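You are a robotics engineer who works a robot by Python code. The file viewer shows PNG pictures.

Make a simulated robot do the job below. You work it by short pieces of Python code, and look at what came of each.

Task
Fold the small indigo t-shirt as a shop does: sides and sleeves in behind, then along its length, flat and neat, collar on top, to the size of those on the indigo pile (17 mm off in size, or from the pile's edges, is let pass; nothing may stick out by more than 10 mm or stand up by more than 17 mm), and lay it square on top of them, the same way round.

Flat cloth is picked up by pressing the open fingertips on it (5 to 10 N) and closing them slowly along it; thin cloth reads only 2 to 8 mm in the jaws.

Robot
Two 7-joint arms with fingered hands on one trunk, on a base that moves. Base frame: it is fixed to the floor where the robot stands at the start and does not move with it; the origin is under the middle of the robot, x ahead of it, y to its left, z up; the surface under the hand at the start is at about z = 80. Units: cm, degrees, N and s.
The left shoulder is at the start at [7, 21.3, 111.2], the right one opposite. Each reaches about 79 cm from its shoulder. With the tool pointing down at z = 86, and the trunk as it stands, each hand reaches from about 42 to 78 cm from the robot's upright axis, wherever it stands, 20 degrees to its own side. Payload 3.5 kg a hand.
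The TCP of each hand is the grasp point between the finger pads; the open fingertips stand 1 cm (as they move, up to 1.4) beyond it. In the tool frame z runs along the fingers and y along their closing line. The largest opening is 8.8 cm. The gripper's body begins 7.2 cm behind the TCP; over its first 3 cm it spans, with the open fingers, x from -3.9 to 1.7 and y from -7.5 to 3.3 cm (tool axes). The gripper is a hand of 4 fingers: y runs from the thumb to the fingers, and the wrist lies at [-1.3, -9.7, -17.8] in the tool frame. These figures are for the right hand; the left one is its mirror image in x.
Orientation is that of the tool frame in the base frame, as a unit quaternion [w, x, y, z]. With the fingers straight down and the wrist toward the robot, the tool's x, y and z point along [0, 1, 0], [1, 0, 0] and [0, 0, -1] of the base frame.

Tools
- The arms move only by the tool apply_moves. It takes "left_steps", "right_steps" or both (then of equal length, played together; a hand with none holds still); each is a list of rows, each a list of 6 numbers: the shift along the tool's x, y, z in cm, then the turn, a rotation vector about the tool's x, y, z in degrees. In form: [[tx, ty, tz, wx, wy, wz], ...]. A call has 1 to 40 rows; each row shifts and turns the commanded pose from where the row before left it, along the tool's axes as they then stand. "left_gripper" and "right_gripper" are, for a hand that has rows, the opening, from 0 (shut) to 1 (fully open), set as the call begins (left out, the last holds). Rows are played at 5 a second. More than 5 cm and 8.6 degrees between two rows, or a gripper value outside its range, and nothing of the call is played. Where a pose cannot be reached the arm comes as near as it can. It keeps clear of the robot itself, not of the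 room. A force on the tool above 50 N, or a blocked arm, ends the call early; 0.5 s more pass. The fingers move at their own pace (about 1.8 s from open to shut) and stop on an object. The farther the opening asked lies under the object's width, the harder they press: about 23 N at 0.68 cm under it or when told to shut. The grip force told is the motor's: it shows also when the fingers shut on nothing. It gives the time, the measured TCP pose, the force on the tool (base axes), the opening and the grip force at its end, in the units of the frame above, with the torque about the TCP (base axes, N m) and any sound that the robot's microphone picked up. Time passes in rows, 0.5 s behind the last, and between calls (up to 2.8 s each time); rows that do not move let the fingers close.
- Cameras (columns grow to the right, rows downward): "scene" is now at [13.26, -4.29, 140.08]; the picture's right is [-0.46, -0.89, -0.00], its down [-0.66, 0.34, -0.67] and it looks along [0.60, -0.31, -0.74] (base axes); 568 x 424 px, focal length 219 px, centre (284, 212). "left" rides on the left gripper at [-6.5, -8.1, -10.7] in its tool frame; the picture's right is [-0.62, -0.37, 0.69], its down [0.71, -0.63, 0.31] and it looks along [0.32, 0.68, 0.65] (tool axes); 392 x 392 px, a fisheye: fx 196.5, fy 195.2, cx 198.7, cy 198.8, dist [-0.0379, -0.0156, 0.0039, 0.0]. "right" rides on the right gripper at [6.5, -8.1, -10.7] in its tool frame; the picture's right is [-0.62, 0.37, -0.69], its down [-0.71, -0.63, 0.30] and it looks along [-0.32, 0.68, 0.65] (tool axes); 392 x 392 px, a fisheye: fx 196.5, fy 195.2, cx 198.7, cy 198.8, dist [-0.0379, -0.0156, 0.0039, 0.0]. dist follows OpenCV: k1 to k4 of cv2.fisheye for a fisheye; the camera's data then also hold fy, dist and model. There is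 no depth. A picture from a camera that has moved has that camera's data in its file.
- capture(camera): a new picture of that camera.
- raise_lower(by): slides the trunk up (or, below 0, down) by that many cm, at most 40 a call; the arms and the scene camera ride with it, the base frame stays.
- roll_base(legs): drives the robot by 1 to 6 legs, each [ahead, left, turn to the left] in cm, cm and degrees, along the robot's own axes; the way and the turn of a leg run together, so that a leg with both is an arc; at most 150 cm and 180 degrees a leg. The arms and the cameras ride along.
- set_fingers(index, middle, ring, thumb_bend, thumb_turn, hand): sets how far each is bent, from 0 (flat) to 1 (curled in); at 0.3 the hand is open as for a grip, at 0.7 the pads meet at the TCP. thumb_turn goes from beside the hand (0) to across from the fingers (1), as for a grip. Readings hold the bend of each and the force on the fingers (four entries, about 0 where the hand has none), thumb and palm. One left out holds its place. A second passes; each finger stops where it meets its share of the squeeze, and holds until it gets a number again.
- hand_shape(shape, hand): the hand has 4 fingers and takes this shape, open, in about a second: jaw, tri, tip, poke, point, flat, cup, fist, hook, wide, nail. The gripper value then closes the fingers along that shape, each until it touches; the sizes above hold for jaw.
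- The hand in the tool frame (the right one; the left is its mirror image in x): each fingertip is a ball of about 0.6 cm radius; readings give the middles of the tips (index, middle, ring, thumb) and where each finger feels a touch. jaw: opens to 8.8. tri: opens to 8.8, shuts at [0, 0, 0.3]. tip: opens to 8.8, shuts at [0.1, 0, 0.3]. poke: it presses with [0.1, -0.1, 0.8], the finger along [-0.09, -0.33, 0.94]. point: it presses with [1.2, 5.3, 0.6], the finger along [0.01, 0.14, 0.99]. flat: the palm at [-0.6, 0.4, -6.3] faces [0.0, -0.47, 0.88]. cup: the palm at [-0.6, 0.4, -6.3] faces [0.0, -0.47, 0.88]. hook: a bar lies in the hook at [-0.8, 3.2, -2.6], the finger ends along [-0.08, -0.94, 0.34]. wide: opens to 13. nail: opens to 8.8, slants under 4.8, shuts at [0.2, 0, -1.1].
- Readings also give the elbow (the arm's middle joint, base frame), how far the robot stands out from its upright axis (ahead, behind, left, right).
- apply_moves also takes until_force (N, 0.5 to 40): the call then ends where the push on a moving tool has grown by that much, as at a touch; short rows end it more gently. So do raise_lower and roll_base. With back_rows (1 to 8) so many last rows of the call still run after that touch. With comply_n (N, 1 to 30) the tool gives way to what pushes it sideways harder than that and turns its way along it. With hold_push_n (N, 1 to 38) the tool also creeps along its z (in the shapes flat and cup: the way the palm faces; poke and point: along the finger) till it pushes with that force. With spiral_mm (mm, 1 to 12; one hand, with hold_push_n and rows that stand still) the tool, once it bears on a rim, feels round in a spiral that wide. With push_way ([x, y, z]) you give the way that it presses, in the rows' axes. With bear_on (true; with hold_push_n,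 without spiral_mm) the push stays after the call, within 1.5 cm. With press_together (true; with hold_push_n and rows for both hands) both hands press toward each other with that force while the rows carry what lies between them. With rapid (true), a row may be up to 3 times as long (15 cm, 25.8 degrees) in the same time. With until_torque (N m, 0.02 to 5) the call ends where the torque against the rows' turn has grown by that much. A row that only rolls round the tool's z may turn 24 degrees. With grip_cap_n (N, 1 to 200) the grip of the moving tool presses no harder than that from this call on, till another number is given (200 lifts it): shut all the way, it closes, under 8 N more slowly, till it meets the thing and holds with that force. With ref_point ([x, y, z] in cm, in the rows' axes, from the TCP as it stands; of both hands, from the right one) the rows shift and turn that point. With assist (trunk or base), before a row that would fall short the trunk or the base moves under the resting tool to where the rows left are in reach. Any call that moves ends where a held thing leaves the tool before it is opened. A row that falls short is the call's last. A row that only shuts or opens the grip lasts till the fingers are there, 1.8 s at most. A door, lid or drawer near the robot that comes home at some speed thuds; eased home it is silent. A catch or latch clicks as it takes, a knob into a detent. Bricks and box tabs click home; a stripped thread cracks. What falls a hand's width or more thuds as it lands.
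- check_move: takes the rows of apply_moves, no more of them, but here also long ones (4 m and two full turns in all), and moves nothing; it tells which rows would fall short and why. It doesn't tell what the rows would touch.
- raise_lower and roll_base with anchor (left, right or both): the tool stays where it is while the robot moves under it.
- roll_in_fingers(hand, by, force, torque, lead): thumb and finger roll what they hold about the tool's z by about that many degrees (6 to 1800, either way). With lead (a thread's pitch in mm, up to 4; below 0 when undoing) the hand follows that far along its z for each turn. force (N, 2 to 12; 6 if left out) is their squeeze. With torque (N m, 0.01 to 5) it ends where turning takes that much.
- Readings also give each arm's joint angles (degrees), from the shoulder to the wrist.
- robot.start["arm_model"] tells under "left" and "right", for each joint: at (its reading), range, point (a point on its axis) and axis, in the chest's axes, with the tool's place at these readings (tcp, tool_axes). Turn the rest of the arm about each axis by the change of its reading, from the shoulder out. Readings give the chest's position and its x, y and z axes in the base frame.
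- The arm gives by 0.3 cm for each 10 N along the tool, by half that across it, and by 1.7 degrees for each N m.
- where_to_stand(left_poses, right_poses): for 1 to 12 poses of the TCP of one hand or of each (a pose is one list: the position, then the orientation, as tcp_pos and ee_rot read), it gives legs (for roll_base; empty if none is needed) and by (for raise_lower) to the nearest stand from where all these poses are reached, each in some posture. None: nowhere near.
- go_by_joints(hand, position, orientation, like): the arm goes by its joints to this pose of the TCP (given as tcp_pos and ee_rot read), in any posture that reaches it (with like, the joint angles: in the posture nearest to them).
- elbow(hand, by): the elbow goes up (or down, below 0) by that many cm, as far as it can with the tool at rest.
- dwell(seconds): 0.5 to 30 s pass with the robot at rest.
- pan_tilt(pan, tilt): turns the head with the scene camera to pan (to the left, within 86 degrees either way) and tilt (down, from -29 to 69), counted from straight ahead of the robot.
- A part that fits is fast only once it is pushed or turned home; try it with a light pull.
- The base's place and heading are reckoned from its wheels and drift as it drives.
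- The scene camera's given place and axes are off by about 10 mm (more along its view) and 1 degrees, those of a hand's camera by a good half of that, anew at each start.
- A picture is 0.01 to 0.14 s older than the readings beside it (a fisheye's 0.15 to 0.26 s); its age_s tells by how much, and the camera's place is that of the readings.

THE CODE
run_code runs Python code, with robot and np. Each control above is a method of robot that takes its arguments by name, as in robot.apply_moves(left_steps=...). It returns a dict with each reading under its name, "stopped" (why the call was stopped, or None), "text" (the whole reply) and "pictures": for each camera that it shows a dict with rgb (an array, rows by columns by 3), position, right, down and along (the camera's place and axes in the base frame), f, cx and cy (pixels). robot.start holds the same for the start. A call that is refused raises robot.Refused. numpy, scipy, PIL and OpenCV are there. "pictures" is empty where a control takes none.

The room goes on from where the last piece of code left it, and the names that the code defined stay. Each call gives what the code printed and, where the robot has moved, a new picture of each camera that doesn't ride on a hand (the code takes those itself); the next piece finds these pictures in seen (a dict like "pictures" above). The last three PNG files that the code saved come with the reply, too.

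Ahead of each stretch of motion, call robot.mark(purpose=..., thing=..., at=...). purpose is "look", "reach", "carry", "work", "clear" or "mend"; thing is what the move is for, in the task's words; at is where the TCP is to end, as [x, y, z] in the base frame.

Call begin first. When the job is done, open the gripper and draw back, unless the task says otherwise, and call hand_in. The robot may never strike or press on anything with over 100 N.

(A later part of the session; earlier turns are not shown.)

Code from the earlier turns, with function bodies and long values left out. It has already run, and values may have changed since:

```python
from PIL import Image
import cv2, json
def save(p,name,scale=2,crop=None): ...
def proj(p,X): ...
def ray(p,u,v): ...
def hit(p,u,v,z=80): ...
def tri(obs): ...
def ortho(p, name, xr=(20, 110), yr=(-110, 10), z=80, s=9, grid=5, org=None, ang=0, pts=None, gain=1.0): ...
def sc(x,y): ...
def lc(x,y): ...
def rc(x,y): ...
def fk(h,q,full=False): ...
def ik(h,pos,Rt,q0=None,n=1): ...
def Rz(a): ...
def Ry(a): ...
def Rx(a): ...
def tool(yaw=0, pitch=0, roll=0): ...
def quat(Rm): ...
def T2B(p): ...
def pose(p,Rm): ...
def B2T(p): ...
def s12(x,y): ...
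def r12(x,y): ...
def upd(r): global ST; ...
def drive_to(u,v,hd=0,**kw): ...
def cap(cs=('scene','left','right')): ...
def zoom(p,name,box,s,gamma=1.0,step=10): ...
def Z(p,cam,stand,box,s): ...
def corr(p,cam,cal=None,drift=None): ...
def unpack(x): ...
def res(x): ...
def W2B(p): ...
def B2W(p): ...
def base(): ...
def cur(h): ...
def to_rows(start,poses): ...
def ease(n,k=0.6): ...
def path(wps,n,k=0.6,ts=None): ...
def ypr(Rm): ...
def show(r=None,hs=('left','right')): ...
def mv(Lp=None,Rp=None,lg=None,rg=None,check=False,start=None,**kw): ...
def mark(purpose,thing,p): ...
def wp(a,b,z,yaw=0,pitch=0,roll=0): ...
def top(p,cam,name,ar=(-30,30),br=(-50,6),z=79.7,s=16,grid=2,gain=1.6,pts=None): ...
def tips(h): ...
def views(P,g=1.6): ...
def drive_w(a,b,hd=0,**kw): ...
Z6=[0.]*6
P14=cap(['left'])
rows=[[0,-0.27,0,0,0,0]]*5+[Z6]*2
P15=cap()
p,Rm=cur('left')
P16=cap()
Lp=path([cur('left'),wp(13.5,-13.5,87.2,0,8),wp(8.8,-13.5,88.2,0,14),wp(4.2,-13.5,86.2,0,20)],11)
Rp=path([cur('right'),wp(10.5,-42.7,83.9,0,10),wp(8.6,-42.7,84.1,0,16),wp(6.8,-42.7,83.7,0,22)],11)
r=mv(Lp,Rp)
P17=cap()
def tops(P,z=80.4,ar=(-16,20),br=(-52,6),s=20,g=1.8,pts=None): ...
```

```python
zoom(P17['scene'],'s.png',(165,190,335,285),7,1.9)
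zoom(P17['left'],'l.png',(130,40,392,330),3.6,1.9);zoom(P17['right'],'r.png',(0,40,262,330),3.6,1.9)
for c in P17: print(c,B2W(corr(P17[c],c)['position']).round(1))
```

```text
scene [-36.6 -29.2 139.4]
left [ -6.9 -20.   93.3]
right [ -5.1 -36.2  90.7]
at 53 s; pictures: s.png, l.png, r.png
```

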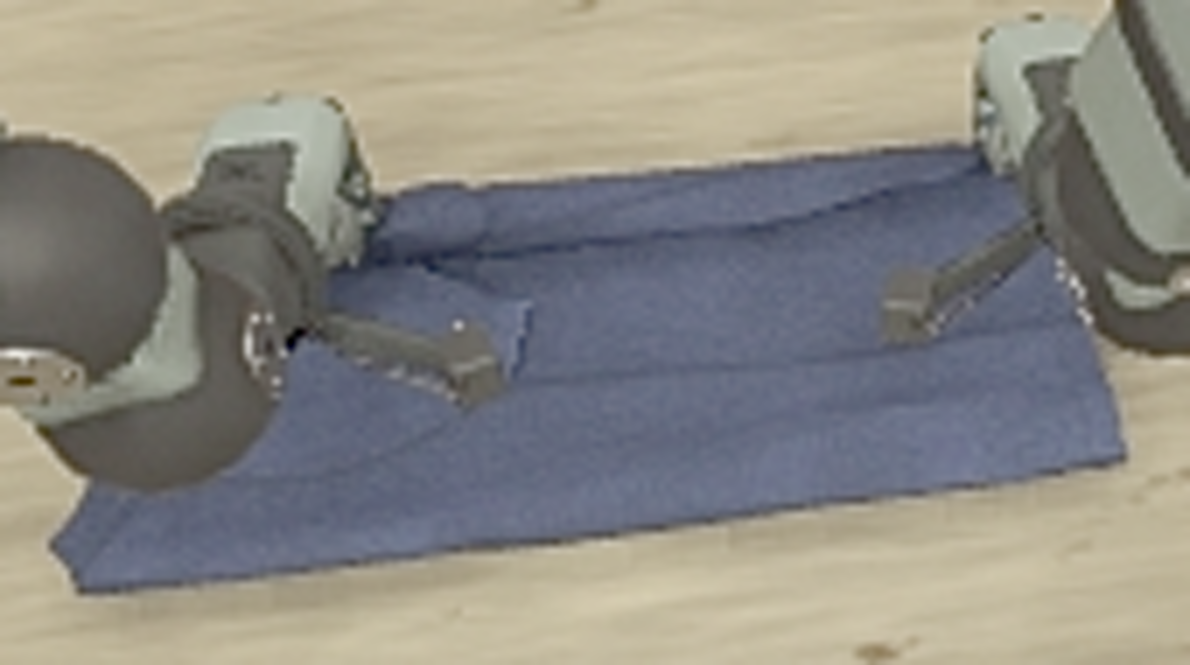

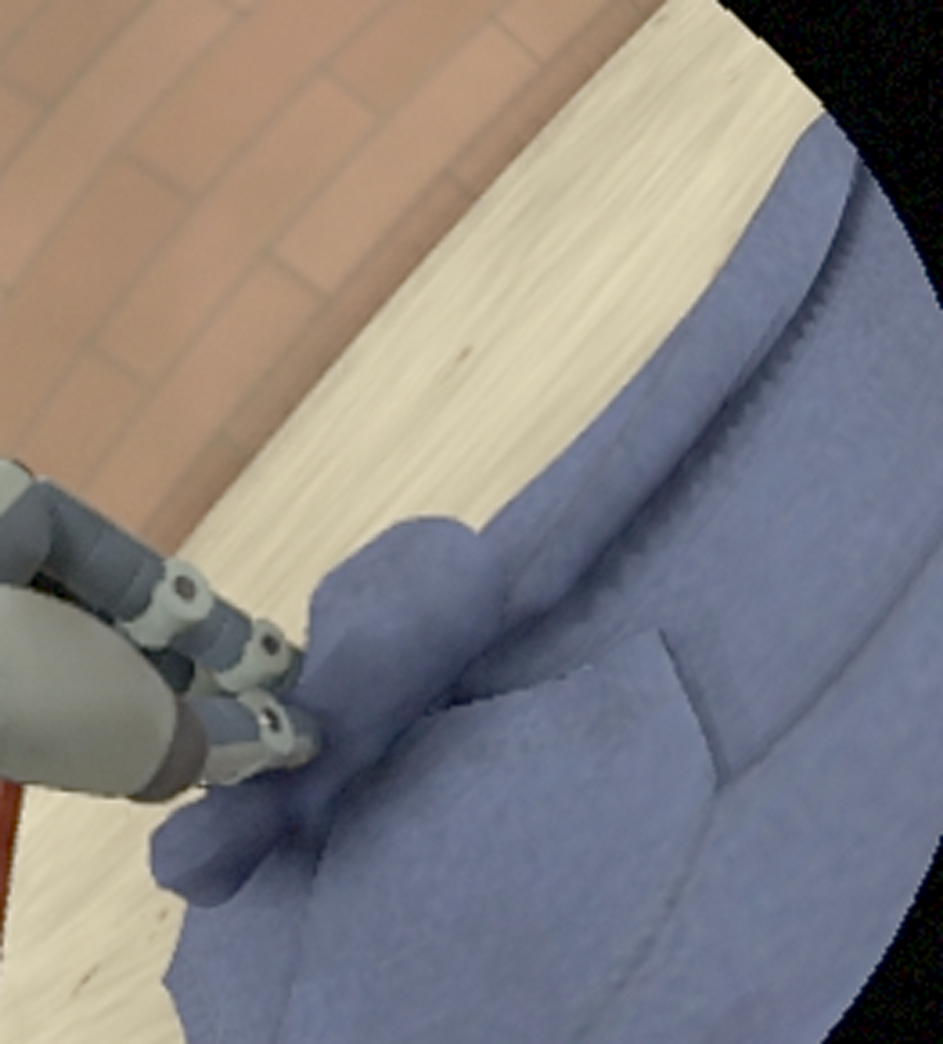

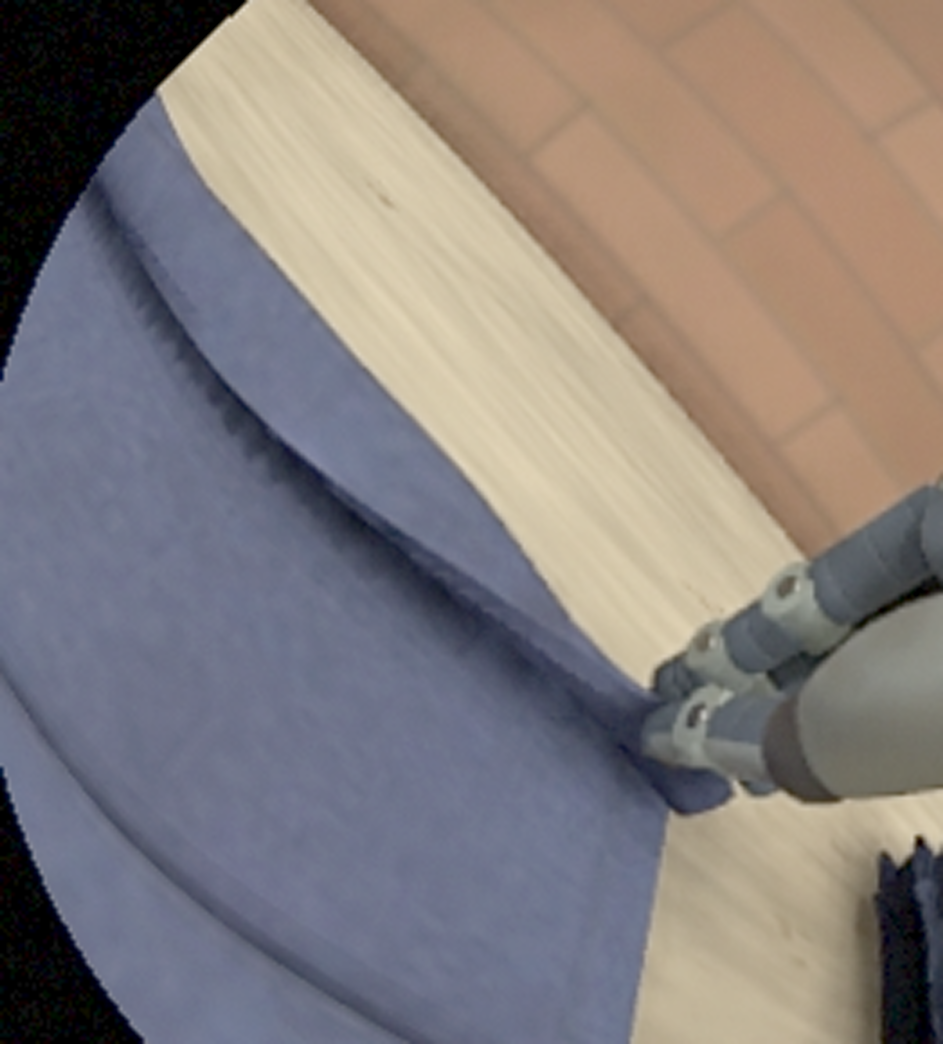

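```python
Lp=path([cur('left'),wp(3.3,-13.5,84.8,0,23),wp(2.9,-13.5,83.5,0,25)],5)
Rp=path([cur('right'),wp(6.55,-42.6,83.3,0,26),wp(6.5,-42.6,83.1,0,28)],5)
r=mv(Lp,Rp); show(r)
P18=cap()
mark('clear','far side of the t-shirt',[2.0,-13.5,86])
Lp=[wp(2.9,-13.5,83.5,0,25)]+path([wp(2.9,-13.5,83.5,0,25),wp(1.8,-13.5,85.0,0,18),wp(1.8,-13.5,86.2,0,8)],5)
Rp=[wp(6.5,-42.6,83.1,0,28)]+path([wp(6.5,-42.6,83.1,0,28),wp(5.2,-42.6,84.9,0,20),wp(5.2,-42.6,86.2,0,8)],5)
r=mv(Lp,Rp,lg=0.4,rg=0.4); show(r)
P19=cap(); tops(P19)
```

```text
stopped: None t 54.7
left [  2.83 -13.52  83.48] [ 0.1 25.1  0.1] F [0.4, 0.2, 0.2] open 0.02 grip 12.2 ff [0.0, 0.0, 0.0, 0.0, 0.0, 0.1] 
   q [113.2, 20.8, 34.0, 119.8, 34.1, 63.5, -5.7] tips [[-0.83, -0.1, 0.34], [1.04, 0.07, 0.46], [2.27, -0.14, 0.0], [0.19, -0.81, 0.37]]
right [  6.57 -42.68  83.14] [ 0.3 27.5 -0.2] F [0.2, -0.3, -1.0] open 0.0 grip 22.3 ff [0.0, 0.0, 0.1, 0.0, 0.1, 0.0] 
   q [119.8, -9.6, 8.9, 112.4, 22.6, 55.7, 21.4] tips [[0.64, 0.06, 0.28], [-0.83, 0.09, 0.37], [-2.24, -0.1, 0.0], [0.01, -0.63, 0.41]]
stopped: None t 56.5
left [  1.96 -13.58  86.09] [0.1 8.5 0.4] F [0.2, 0.3, -0.3] open 3.45 grip 0.1 ff [0.1, 0.0, 0.0, 0.0, 0.0, 0.1] 
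   q [122.3, 24.0, 40.1, 118.3, 42.8, 34.6, -5.4] tips [[-0.46, 2.38, 0.32], [0.9, 2.26, 0.42], [2.32, 2.31, 0.14], [-0.07, -2.43, 0.29]]
right [  5.26 -42.63  86.16] [-0.3  8.2  0. ] F [-0.9, -0.4, -0.7] open 3.56 grip 0.1 ff [0.0, 0.1, 0.0, 0.0, 0.0, 0.1] 
   q [133.1, -6.5, 8.3, 111.7, 9.4, 23.7, 10.2] tips [[0.56, 2.31, 0.33], [-0.84, 2.3, 0.31], [-2.31, 2.45, -0.03], [0.01, -2.52, 0.2]]
at 56 s; pictures: scene, s.png, l.png, r.png
```

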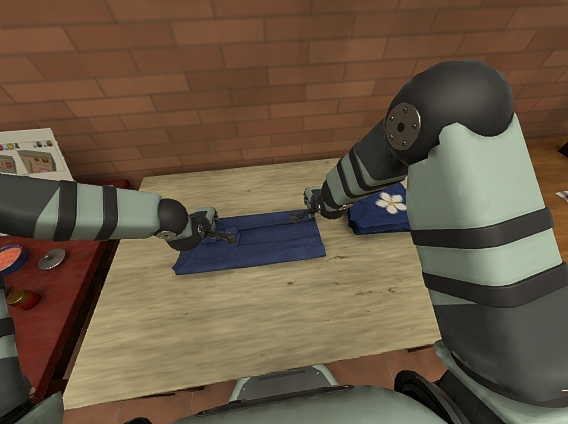

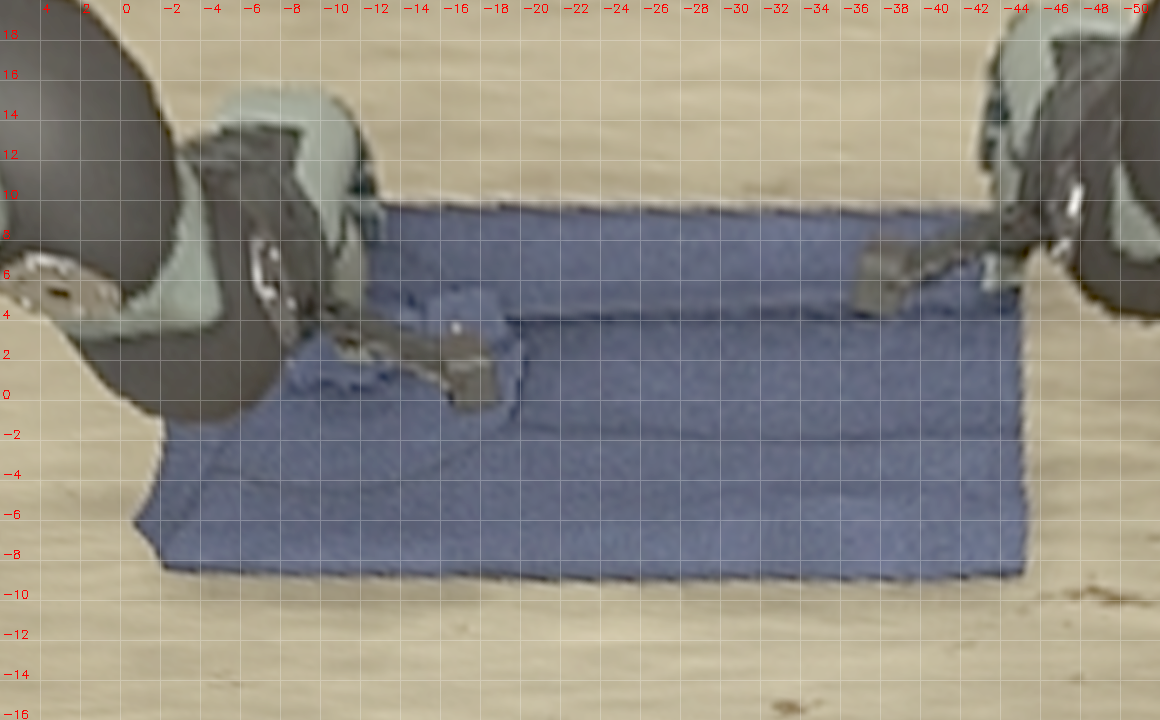

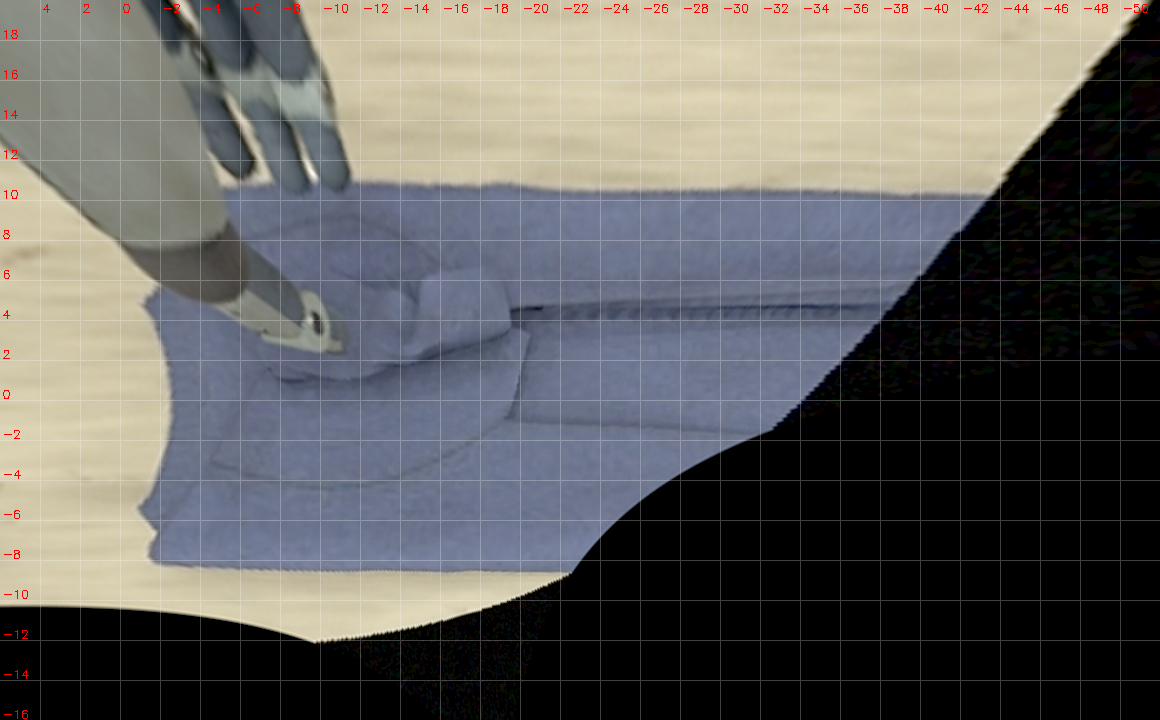

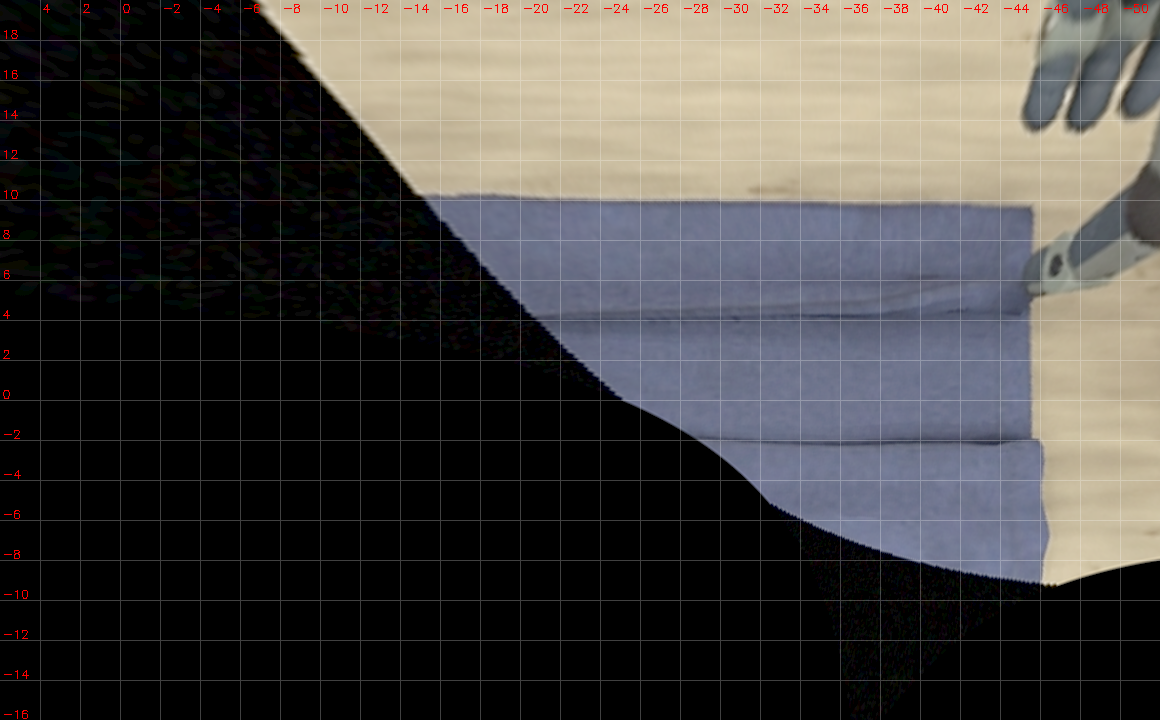

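```python
P19=cap()
top(P19['left'],'left','l.png',ar=(-10,13),br=(-24,0),z=81.4,s=40,gain=2.0);
im=P19['left']['rgb'][130:300,170:330].astype(float); im=np.clip((im-20)*2.2,0,255).astype(np.uint8)
Image.fromarray(cv2.resize(im,None,fx=6,fy=6,interpolation=cv2.INTER_CUBIC)).save('r.png')
```

```text
at 56 s; pictures: l.png, r.png
```

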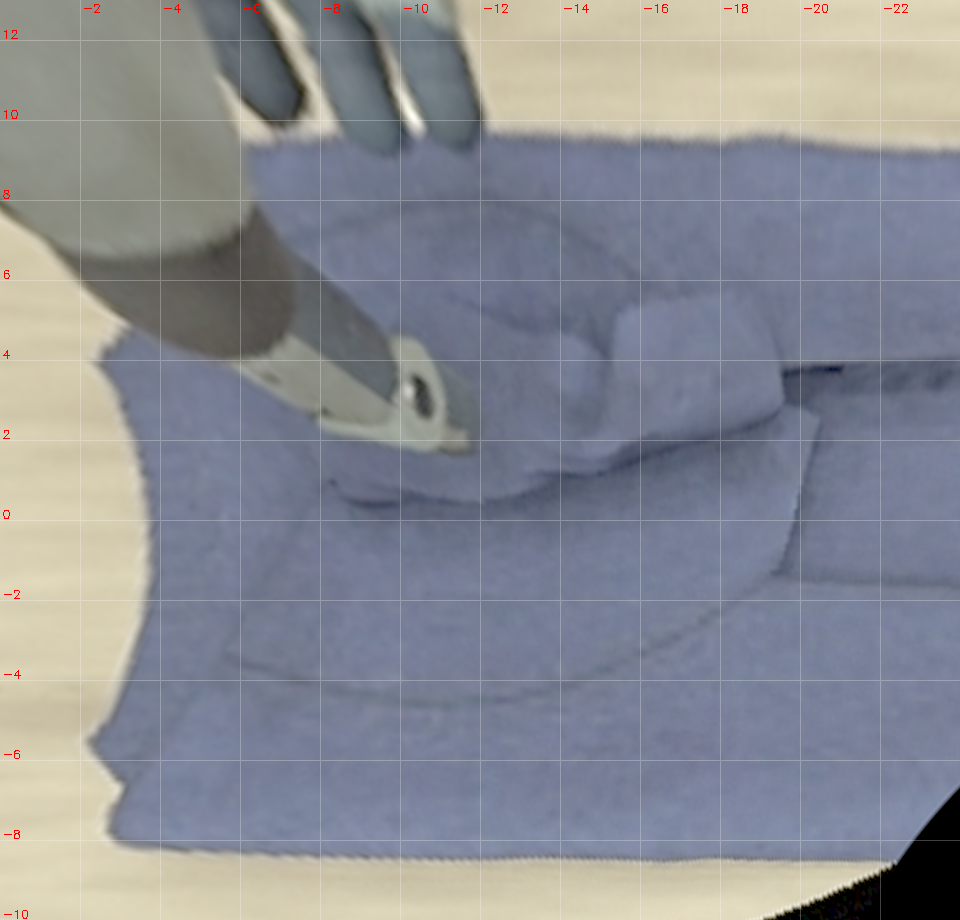

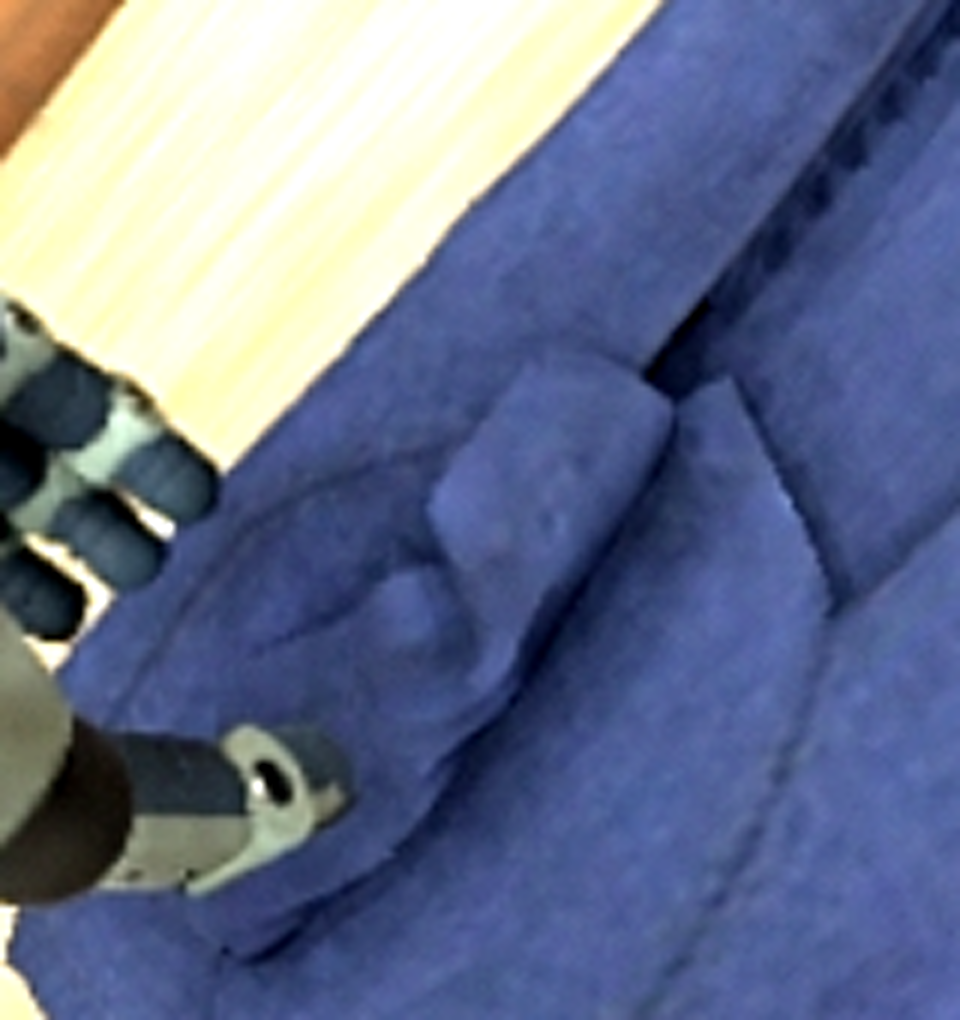

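```python
mark('mend','curled cuff of the far sleeve',[-9,-13.3,86])
Lp=path([cur('left'),wp(4.3,-13.7,84.9,0,-9),wp(4.6,-13.8,83.4,0,-15)],6)+path([wp(4.6,-13.8,83.4,0,-15),wp(3.4,-13.8,83.05,0,-15),wp(-2,-13.5,82.9,0,-15),wp(-6.8,-13.1,82.9,0,-15),wp(-8.5,-13.0,83.8,0,-14),wp(-8.8,-13.0,86,0,-12)],15,k=0.3)
print(mv(Lp,check=True)['text'][:300])
r=mv(Lp); show(r,['left'])
P20=cap()
top(P20['scene'],'scene','s.png',ar=(-16,20),br=(-52,6),z=80.7,s=20,gain=1.9);
top(P20['left'],'left','l.png',ar=(-12,13),br=(-28,2),z=81.0,s=34,gain=2.0);
```

```text
every row is in reach
left fingertips at the last pose, as now bent (base frame): [[65.4, -41.4, 85.3], [65.8, -40.1, 85.2], [66.6, -38.9, 85.5], [61.3, -39.1, 86.3]]
stopped: None t 61.2
left [ -8.8  -12.89  86.02] [  0.2 -12.5  -0.2] F [-0.9, -1.0, 0.4] open 3.42 grip 0.1 ff [0.0, 0.0, 0.0, 0.0, 0.1, 0.0] 
   q [128.6, 28.5, 43.2, 129.9, 50.3, 14.1, 1.4] tips [[-0.46, 2.38, 0.32], [0.9, 2.26, 0.42], [2.32, 2.31, 0.14], [-0.07, -2.43, 0.29]]
at 61 s; pictures: scene, s.png, l.png
```

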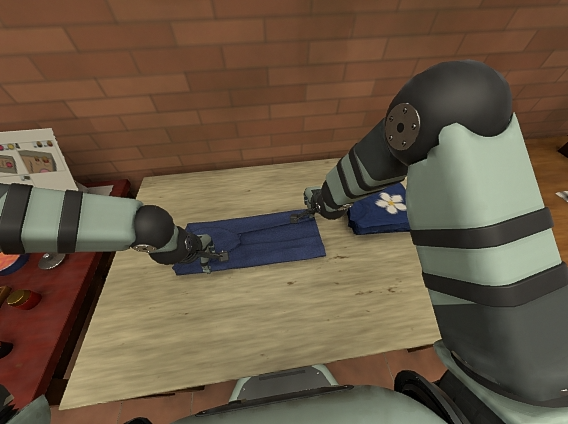

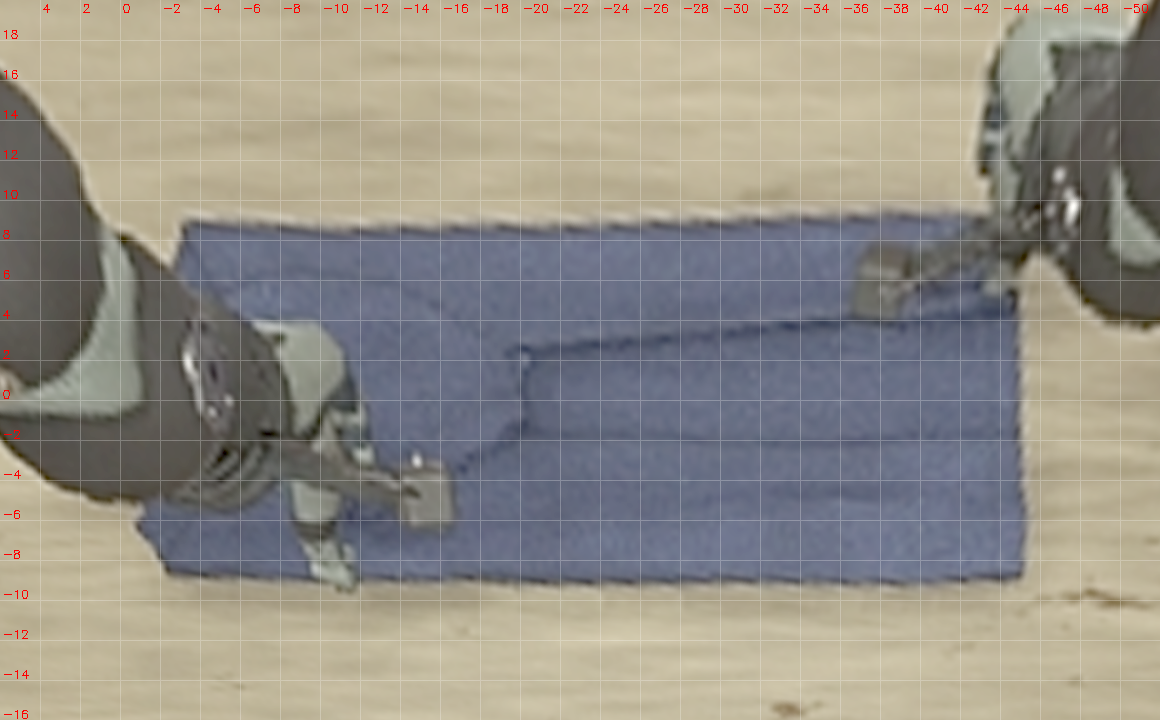

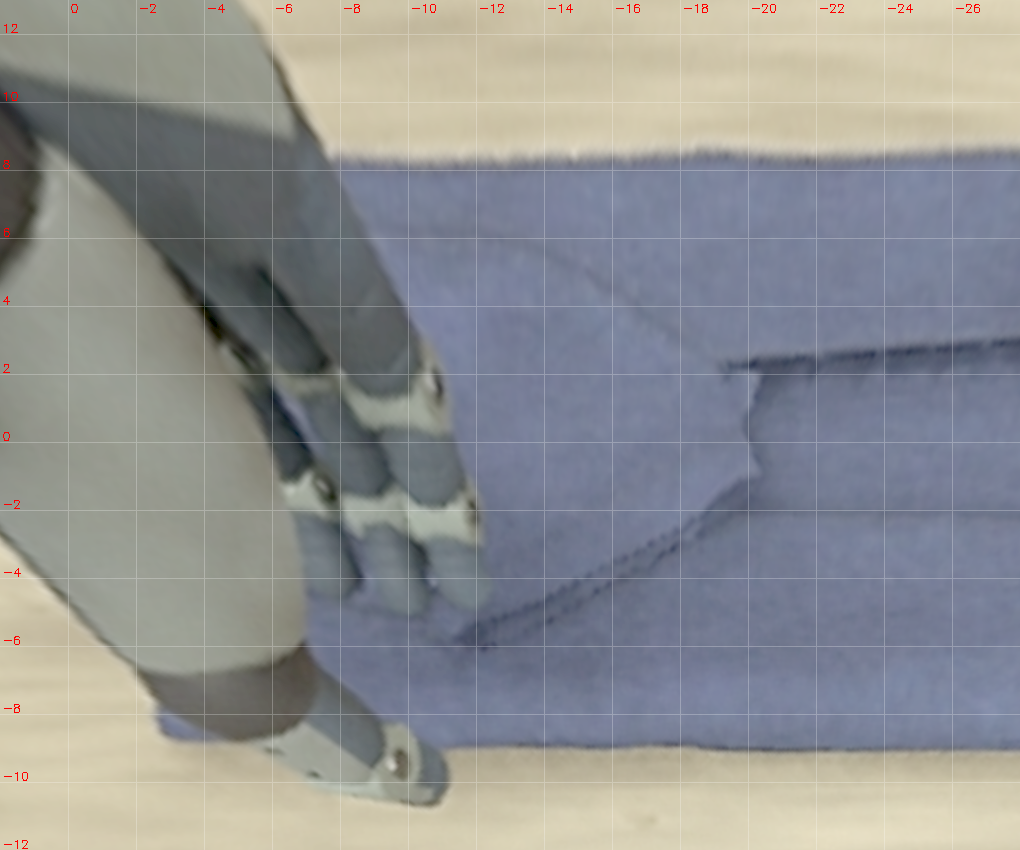

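```python
Lp=path([cur('left'),wp(-7.5,-26,88,-50,-4),wp(-6.3,-41.0,84.5,-88),wp(-6.3,-41.7,83.0,-90)],20,k=0.4)
Rp=path([cur('right'),wp(6.0,-42,86,70,0),wp(6.0,-41.7,85,90),wp(6.0,-41.7,83.0,90)],20,k=0.2,ts=[0,0.5,0.72,1])
print(mv(Lp,Rp,check=True)['text'][:600])
for bb in [-20,-14,-9]:
  for pit in [0,20]:
    L2=[wp(-6.3,-41.7,81,-90),wp(-6.3,-25,93,-90),wp(-6.3,bb,84,-90,pit)]
    R2=[wp(6,-41.7,81,90),wp(6,-25,93,90),wp(6,bb,84,90,-pit)]
    print(bb,pit,mv(Lp+L2,Rp+R2,check=True)['text'].split('left fingertips')[0][:400])
```

```text
every row is in reach
left fingertips at the last pose, as now bent (base frame): [[52.6, -69.4, 82.8], [53.9, -69.8, 82.7], [55.1, -70.5, 83.0], [55.0, -65.2, 82.8]]
right fingertips at the last pose, as now bent (base frame): [[65.8, -70.0, 82.8], [67.1, -70.6, 82.8], [68.4, -71.1, 83.1], [64.3, -74.6, 82.8]]
-20 0 every row is in reach

-20 20 every row is in reach

-14 0 every row is in reach

-14 20 right hand would fall short: row 23 (row 23: joint 2 at its end (1 is at the shoulder); short by 3.4 cm and 5.0 degrees; no clear posture reaches the last pose from here; it does with the base 10.0 cm ahead and 0.0 to the left; it does with the tool turned by [11.0, -27.0, 7.0] degrees about the base axes; with assist the robot looks for a place from which the rows are in reach)

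-9 0 right hand would fall short: row 23 (row 23: joint 2 at its end (1 is at the shoulder); short by 2.0 cm and 0.0 degrees; no clear posture reaches the last pose from here; it does with the base 10.0 cm ahead and 0.0 to the left; it does with the tool turned by [11.0, -28.0, 0.0] degrees about the base axes; with assist the robot looks for a place from which the rows are in reach)

-9 20 right hand would fall short: row 23 (row 23: joint 2 at its end (1 is at the shoulder); short by 7.2 cm and 8.0 degrees; no clear posture reaches the last pose from here; it does with the base 7.1 cm ahead and 7.1 to the left; with assist the robot looks for a place from which the rows are in reach)
at 61 s; pictures: scene
```

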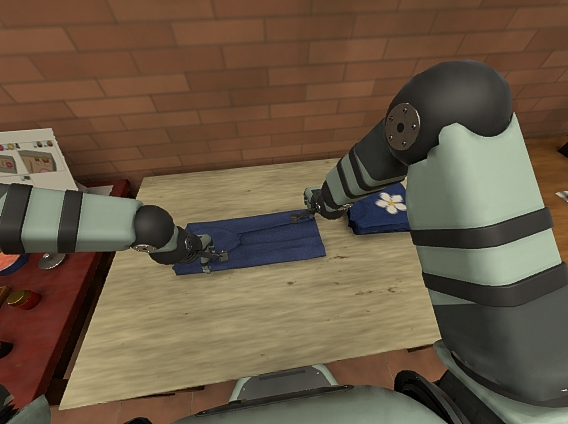

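```python
mark('reach','hem corners of the t-shirt',[-6.3,-41.6,81.5])
r=mv(Lp,Rp,lg=0.46,rg=0.46); show(r)
P21=cap()
pts=tips('left')+tips('right')
top(P21['left'],'left','l.png',ar=(-14,14),br=(-52,-24),z=80.7,s=32,gain=1.9,pts=pts);
top(P21['right'],'right','r.png',ar=(-14,14),br=(-52,-24),z=80.7,s=32,gain=1.9,pts=pts);
top(P21['scene'],'scene','s.png',ar=(-16,20),br=(-52,6),z=80.7,s=20,gain=1.9);
```

```text
stopped: None t 66.5
left [ -6.24 -41.67  83.19] [-90.1  -0.1   0.4] F [-0.2, -0.4, -0.3] open 3.89 grip 0.0 ff [0.0, 0.0, 0.0, 0.0, 0.1, 0.0] 
   q [107.3, -1.5, 52.5, 86.7, 14.3, -15.6, -79.5] tips [[-0.47, 2.63, 0.31], [0.86, 2.65, 0.41], [2.29, 2.58, 0.12], [-0.01, -2.7, 0.31]]
right [  5.96 -41.71  83.06] [90.1  0.2  0.2] F [0.8, 0.3, 0.4] open 4.08 grip 0.2 ff [0.0, 0.0, 0.0, 0.1, 0.1, 0.1] 
   q [108.2, 8.5, -1.6, 61.7, -49.8, -40.4, -63.3] tips [[0.47, 2.62, 0.28], [-0.83, 2.69, 0.27], [-2.32, 2.59, -0.04], [0.02, -2.7, 0.2]]
at 66 s; pictures: scene, l.png, r.png, s.png
```

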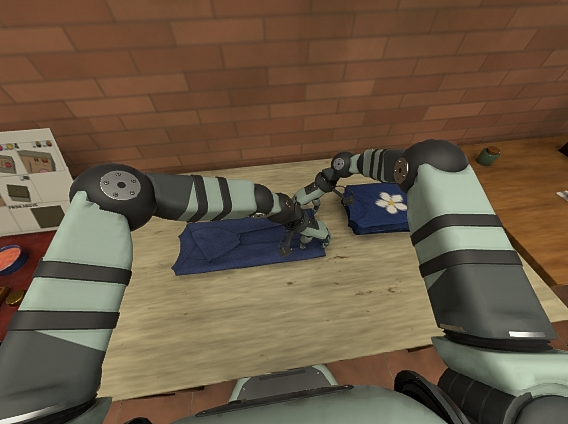

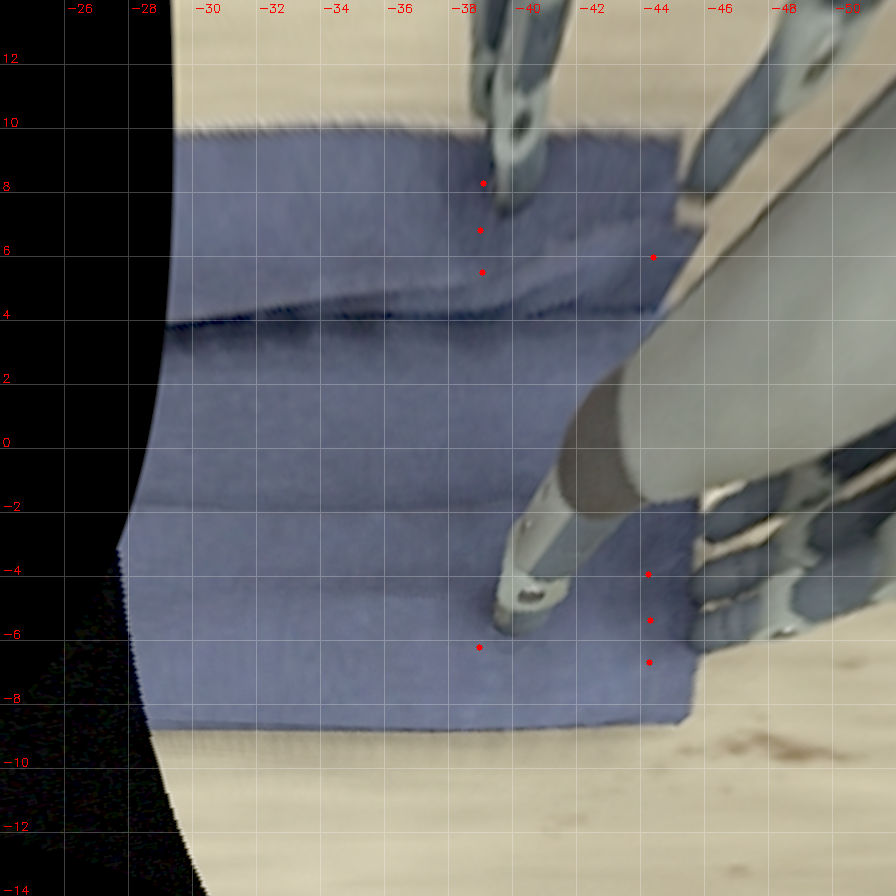

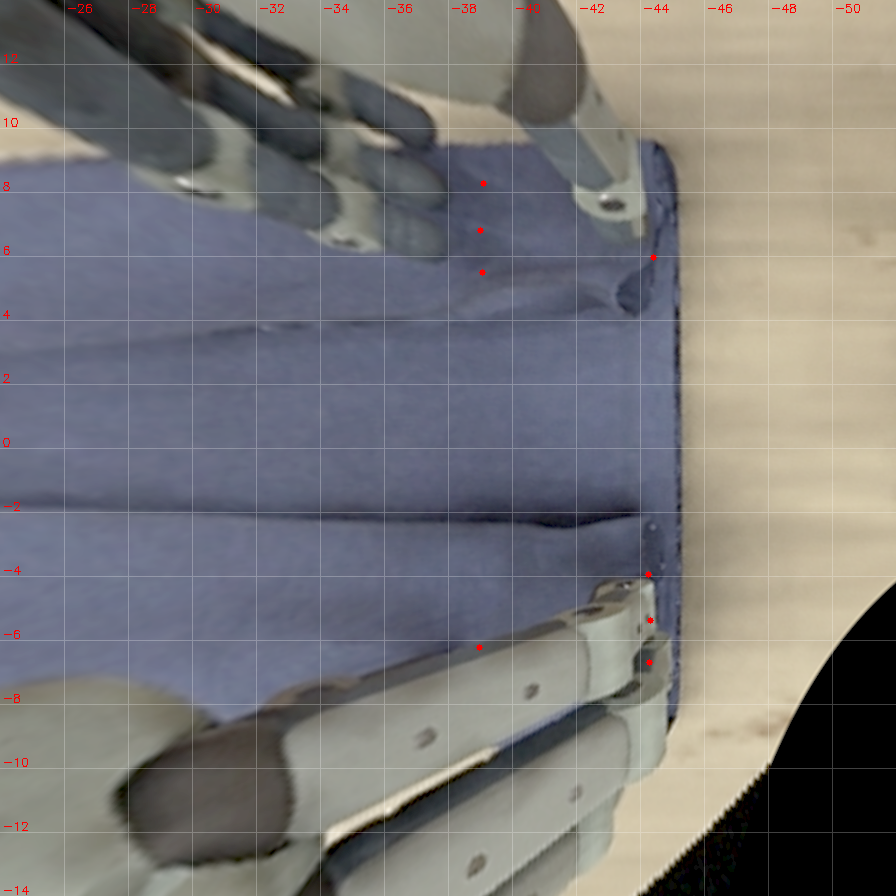

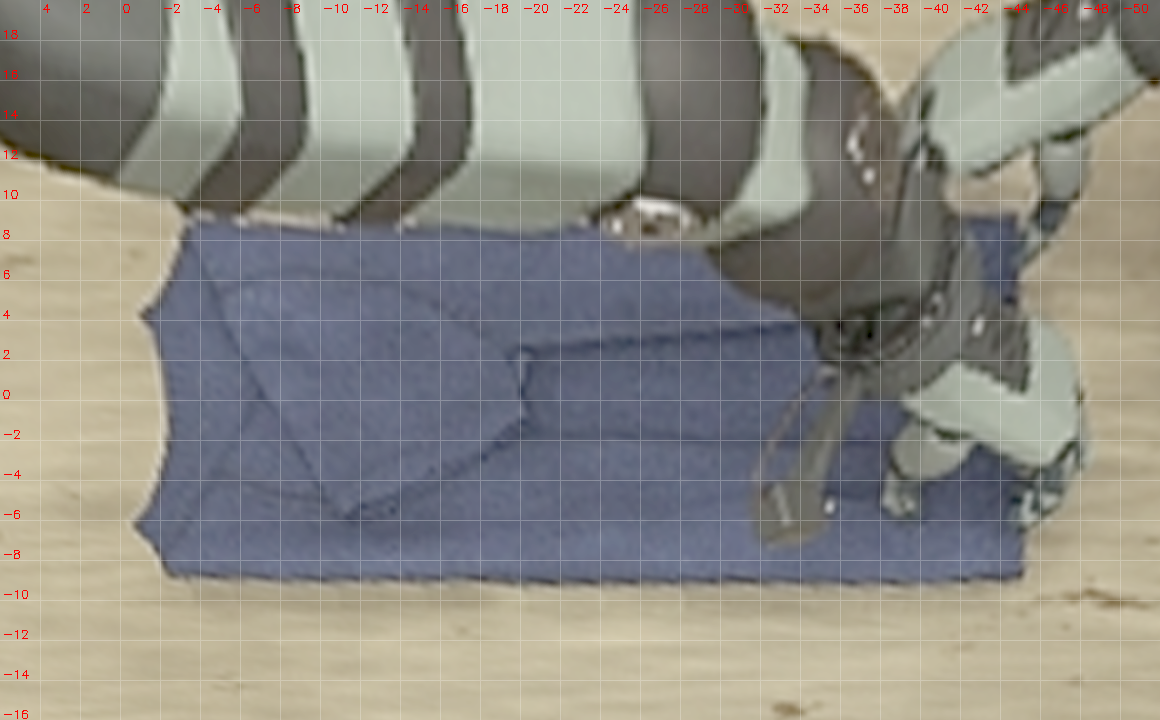

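```python
def zc(p,name,box,s,lo=15,gain=2.2):
    im=p['rgb'][box[1]:box[3],box[0]:box[2]].astype(float); im=np.clip((im-lo)*gain,0,255).astype(np.uint8)
    Image.fromarray(cv2.resize(im,None,fx=s,fy=s,interpolation=cv2.INTER_CUBIC)).save(name)
zc(P21['right'],'r.png',(60,170,240,340),5.5)
zc(P21['left'],'l.png',(40,100,300,360),4,gain=2.0)
for c in P21: print(c,B2W(corr(P21[c],c)['position']).round(1))
```

```text
scene [-36.6 -29.4 139.3]
left [-12.8 -33.7  93.6]
right [ -0.6 -50.1  93.9]
at 66 s; pictures: r.png, l.png
```

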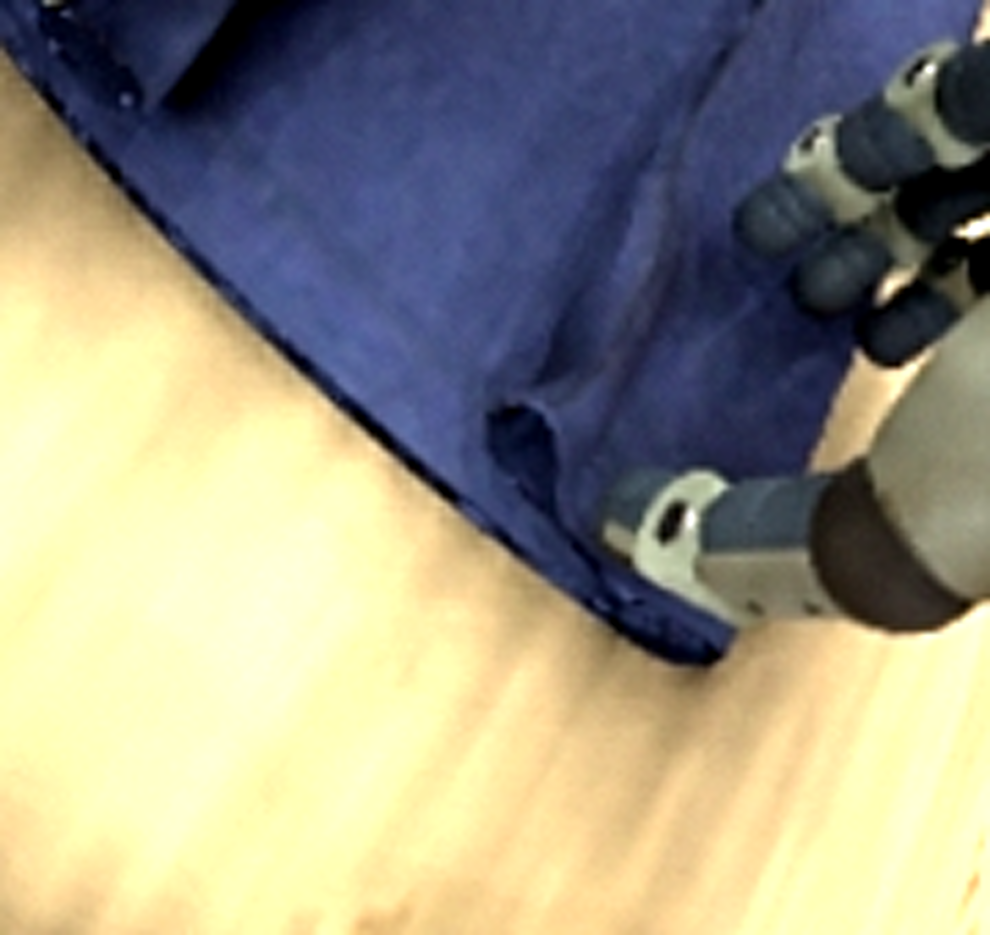

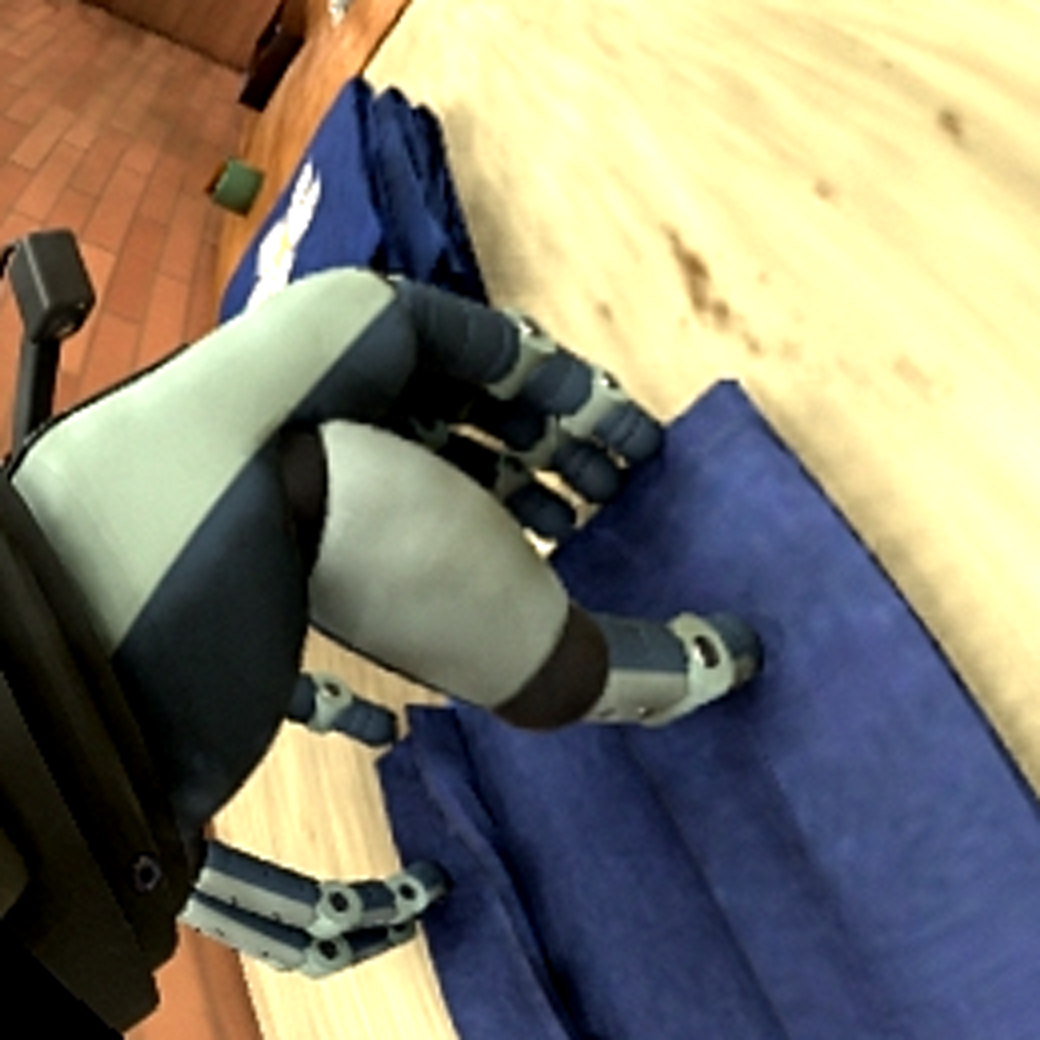

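```python
Lp=path([cur('left'),wp(-6.2,-41.3,82.7,-90),wp(-6.2,-41.3,82.2,-90)],7,k=0)
Rp=[wp(6.5,-41.5,82.7,90),wp(6.8,-41.3,82.3,90),wp(6.7,-41.3,82.05,90),wp(6.3,-41.3,81.95,90),wp(5.9,-41.3,81.9,90),wp(5.7,-41.3,81.9,90),wp(5.7,-41.3,81.9,90)]
r=mv(Lp,Rp); show(r)
rows=[[0,0,0.2,0,0,0]]+[Z6]*5
r=upd(robot.apply_moves(left_steps=rows,right_steps=rows,hold_push_n=8)); show(r)
P22=cap()
mark('work','hem of the t-shirt',[-6.2,-9,84])
r=upd(robot.apply_moves(left_steps=[[0,-0.2,0,0,0,0]]*8+[Z6]*3,right_steps=[[0,0.25,0,0,0,0]]*8+[Z6]*3,left_gripper=0,right_gripper=0,hold_push_n=8,grip_cap_n=7)); show(r)
P23=cap()
zc(P23['right'],'r.png',(0,120,260,380),4,gain=2.0)
zc(P23['left'],'l.png',(60,120,320,380),4,gain=2.0)
```

```text
stopped: None t 68.4
left [ -6.45 -41.39  82.1 ] [-90.1  -0.2  -0.2] F [0.2, 0.1, 0.2] open 3.89 grip 0.1 ff [0.0, 0.1, 0.0, 0.0, 0.1, 0.0] 
   q [106.1, -1.4, 51.6, 86.2, 13.7, -15.7, -80.1] tips [[-0.47, 2.63, 0.31], [0.86, 2.65, 0.41], [2.29, 2.58, 0.12], [-0.01, -2.7, 0.31]]
right [  5.71 -41.34  81.83] [90.   0.1 -0.1] F [0.5, -0.5, -0.3] open 4.08 grip 0.0 ff [0.1, 0.0, 0.0, 0.0, 0.1, 0.0] 
   q [107.3, 7.5, -2.2, 62.5, -49.3, -38.2, -64.3] tips [[0.47, 2.62, 0.28], [-0.83, 2.69, 0.27], [-2.32, 2.59, -0.04], [0.02, -2.7, 0.2]]
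stopped: None t 69.8
left [ -6.29 -41.64  81.25] [-90.1   0.5   0.2] F [-0.1, 1.4, 7.9] open 3.98 grip 0.1 ff [0.0, 0.0, 0.1, 0.0, 0.0, 0.0] 
   q [104.7, -1.7, 50.9, 85.1, 12.5, -15.1, -81.0] tips [[-0.45, 2.54, 0.39], [0.87, 2.52, 0.23], [2.29, 2.58, 0.12], [-0.01, -2.7, 0.31]]
right [  5.79 -41.19  81.33] [90.1  0.2 -0.5] F [-1.0, -0.7, 9.0] open 4.06 grip 0.0 ff [0.1, 0.0, 0.0, 0.0, 0.1, 0.0] 
   q [106.0, 7.6, -2.0, 61.3, -49.2, -38.0, -64.6] tips [[0.47, 2.62, 0.28], [-0.83, 2.69, 0.27], [-2.32, 2.59, -0.04], [0.02, -2.7, 0.2]]
stopped: None t 72.6
left [ -6.43 -39.97  81.46] [-90.3   0.3   0.1] F [-1.3, -0.5, 8.2] open 0.0 grip 7.7 ff [0.0, 0.0, 0.0, 0.0, 0.1, 0.0] 
   q [105.7, 0.7, 50.1, 87.9, 11.9, -14.8, -81.7] tips [[-0.59, 0.41, 0.38], [0.89, 0.62, 0.42], [2.3, -0.07, 0.17], [0.07, -1.0, 0.37]]
right [  5.75 -39.24  81.22] [90.1  0.1 -0.6] F [-0.8, -0.7, 7.9] open 0.15 grip 7.2 ff [0.1, 0.0, 0.0, 0.1, 0.1, 0.0] 
   q [106.2, 5.3, -1.2, 61.6, -48.0, -36.8, -63.5] tips [[0.49, 0.14, 0.32], [-1.03, 0.27, 0.32], [-2.39, -0.09, 0.06], [-0.06, -1.48, 0.25]]
at 73 s; pictures: scene, r.png, l.png
```

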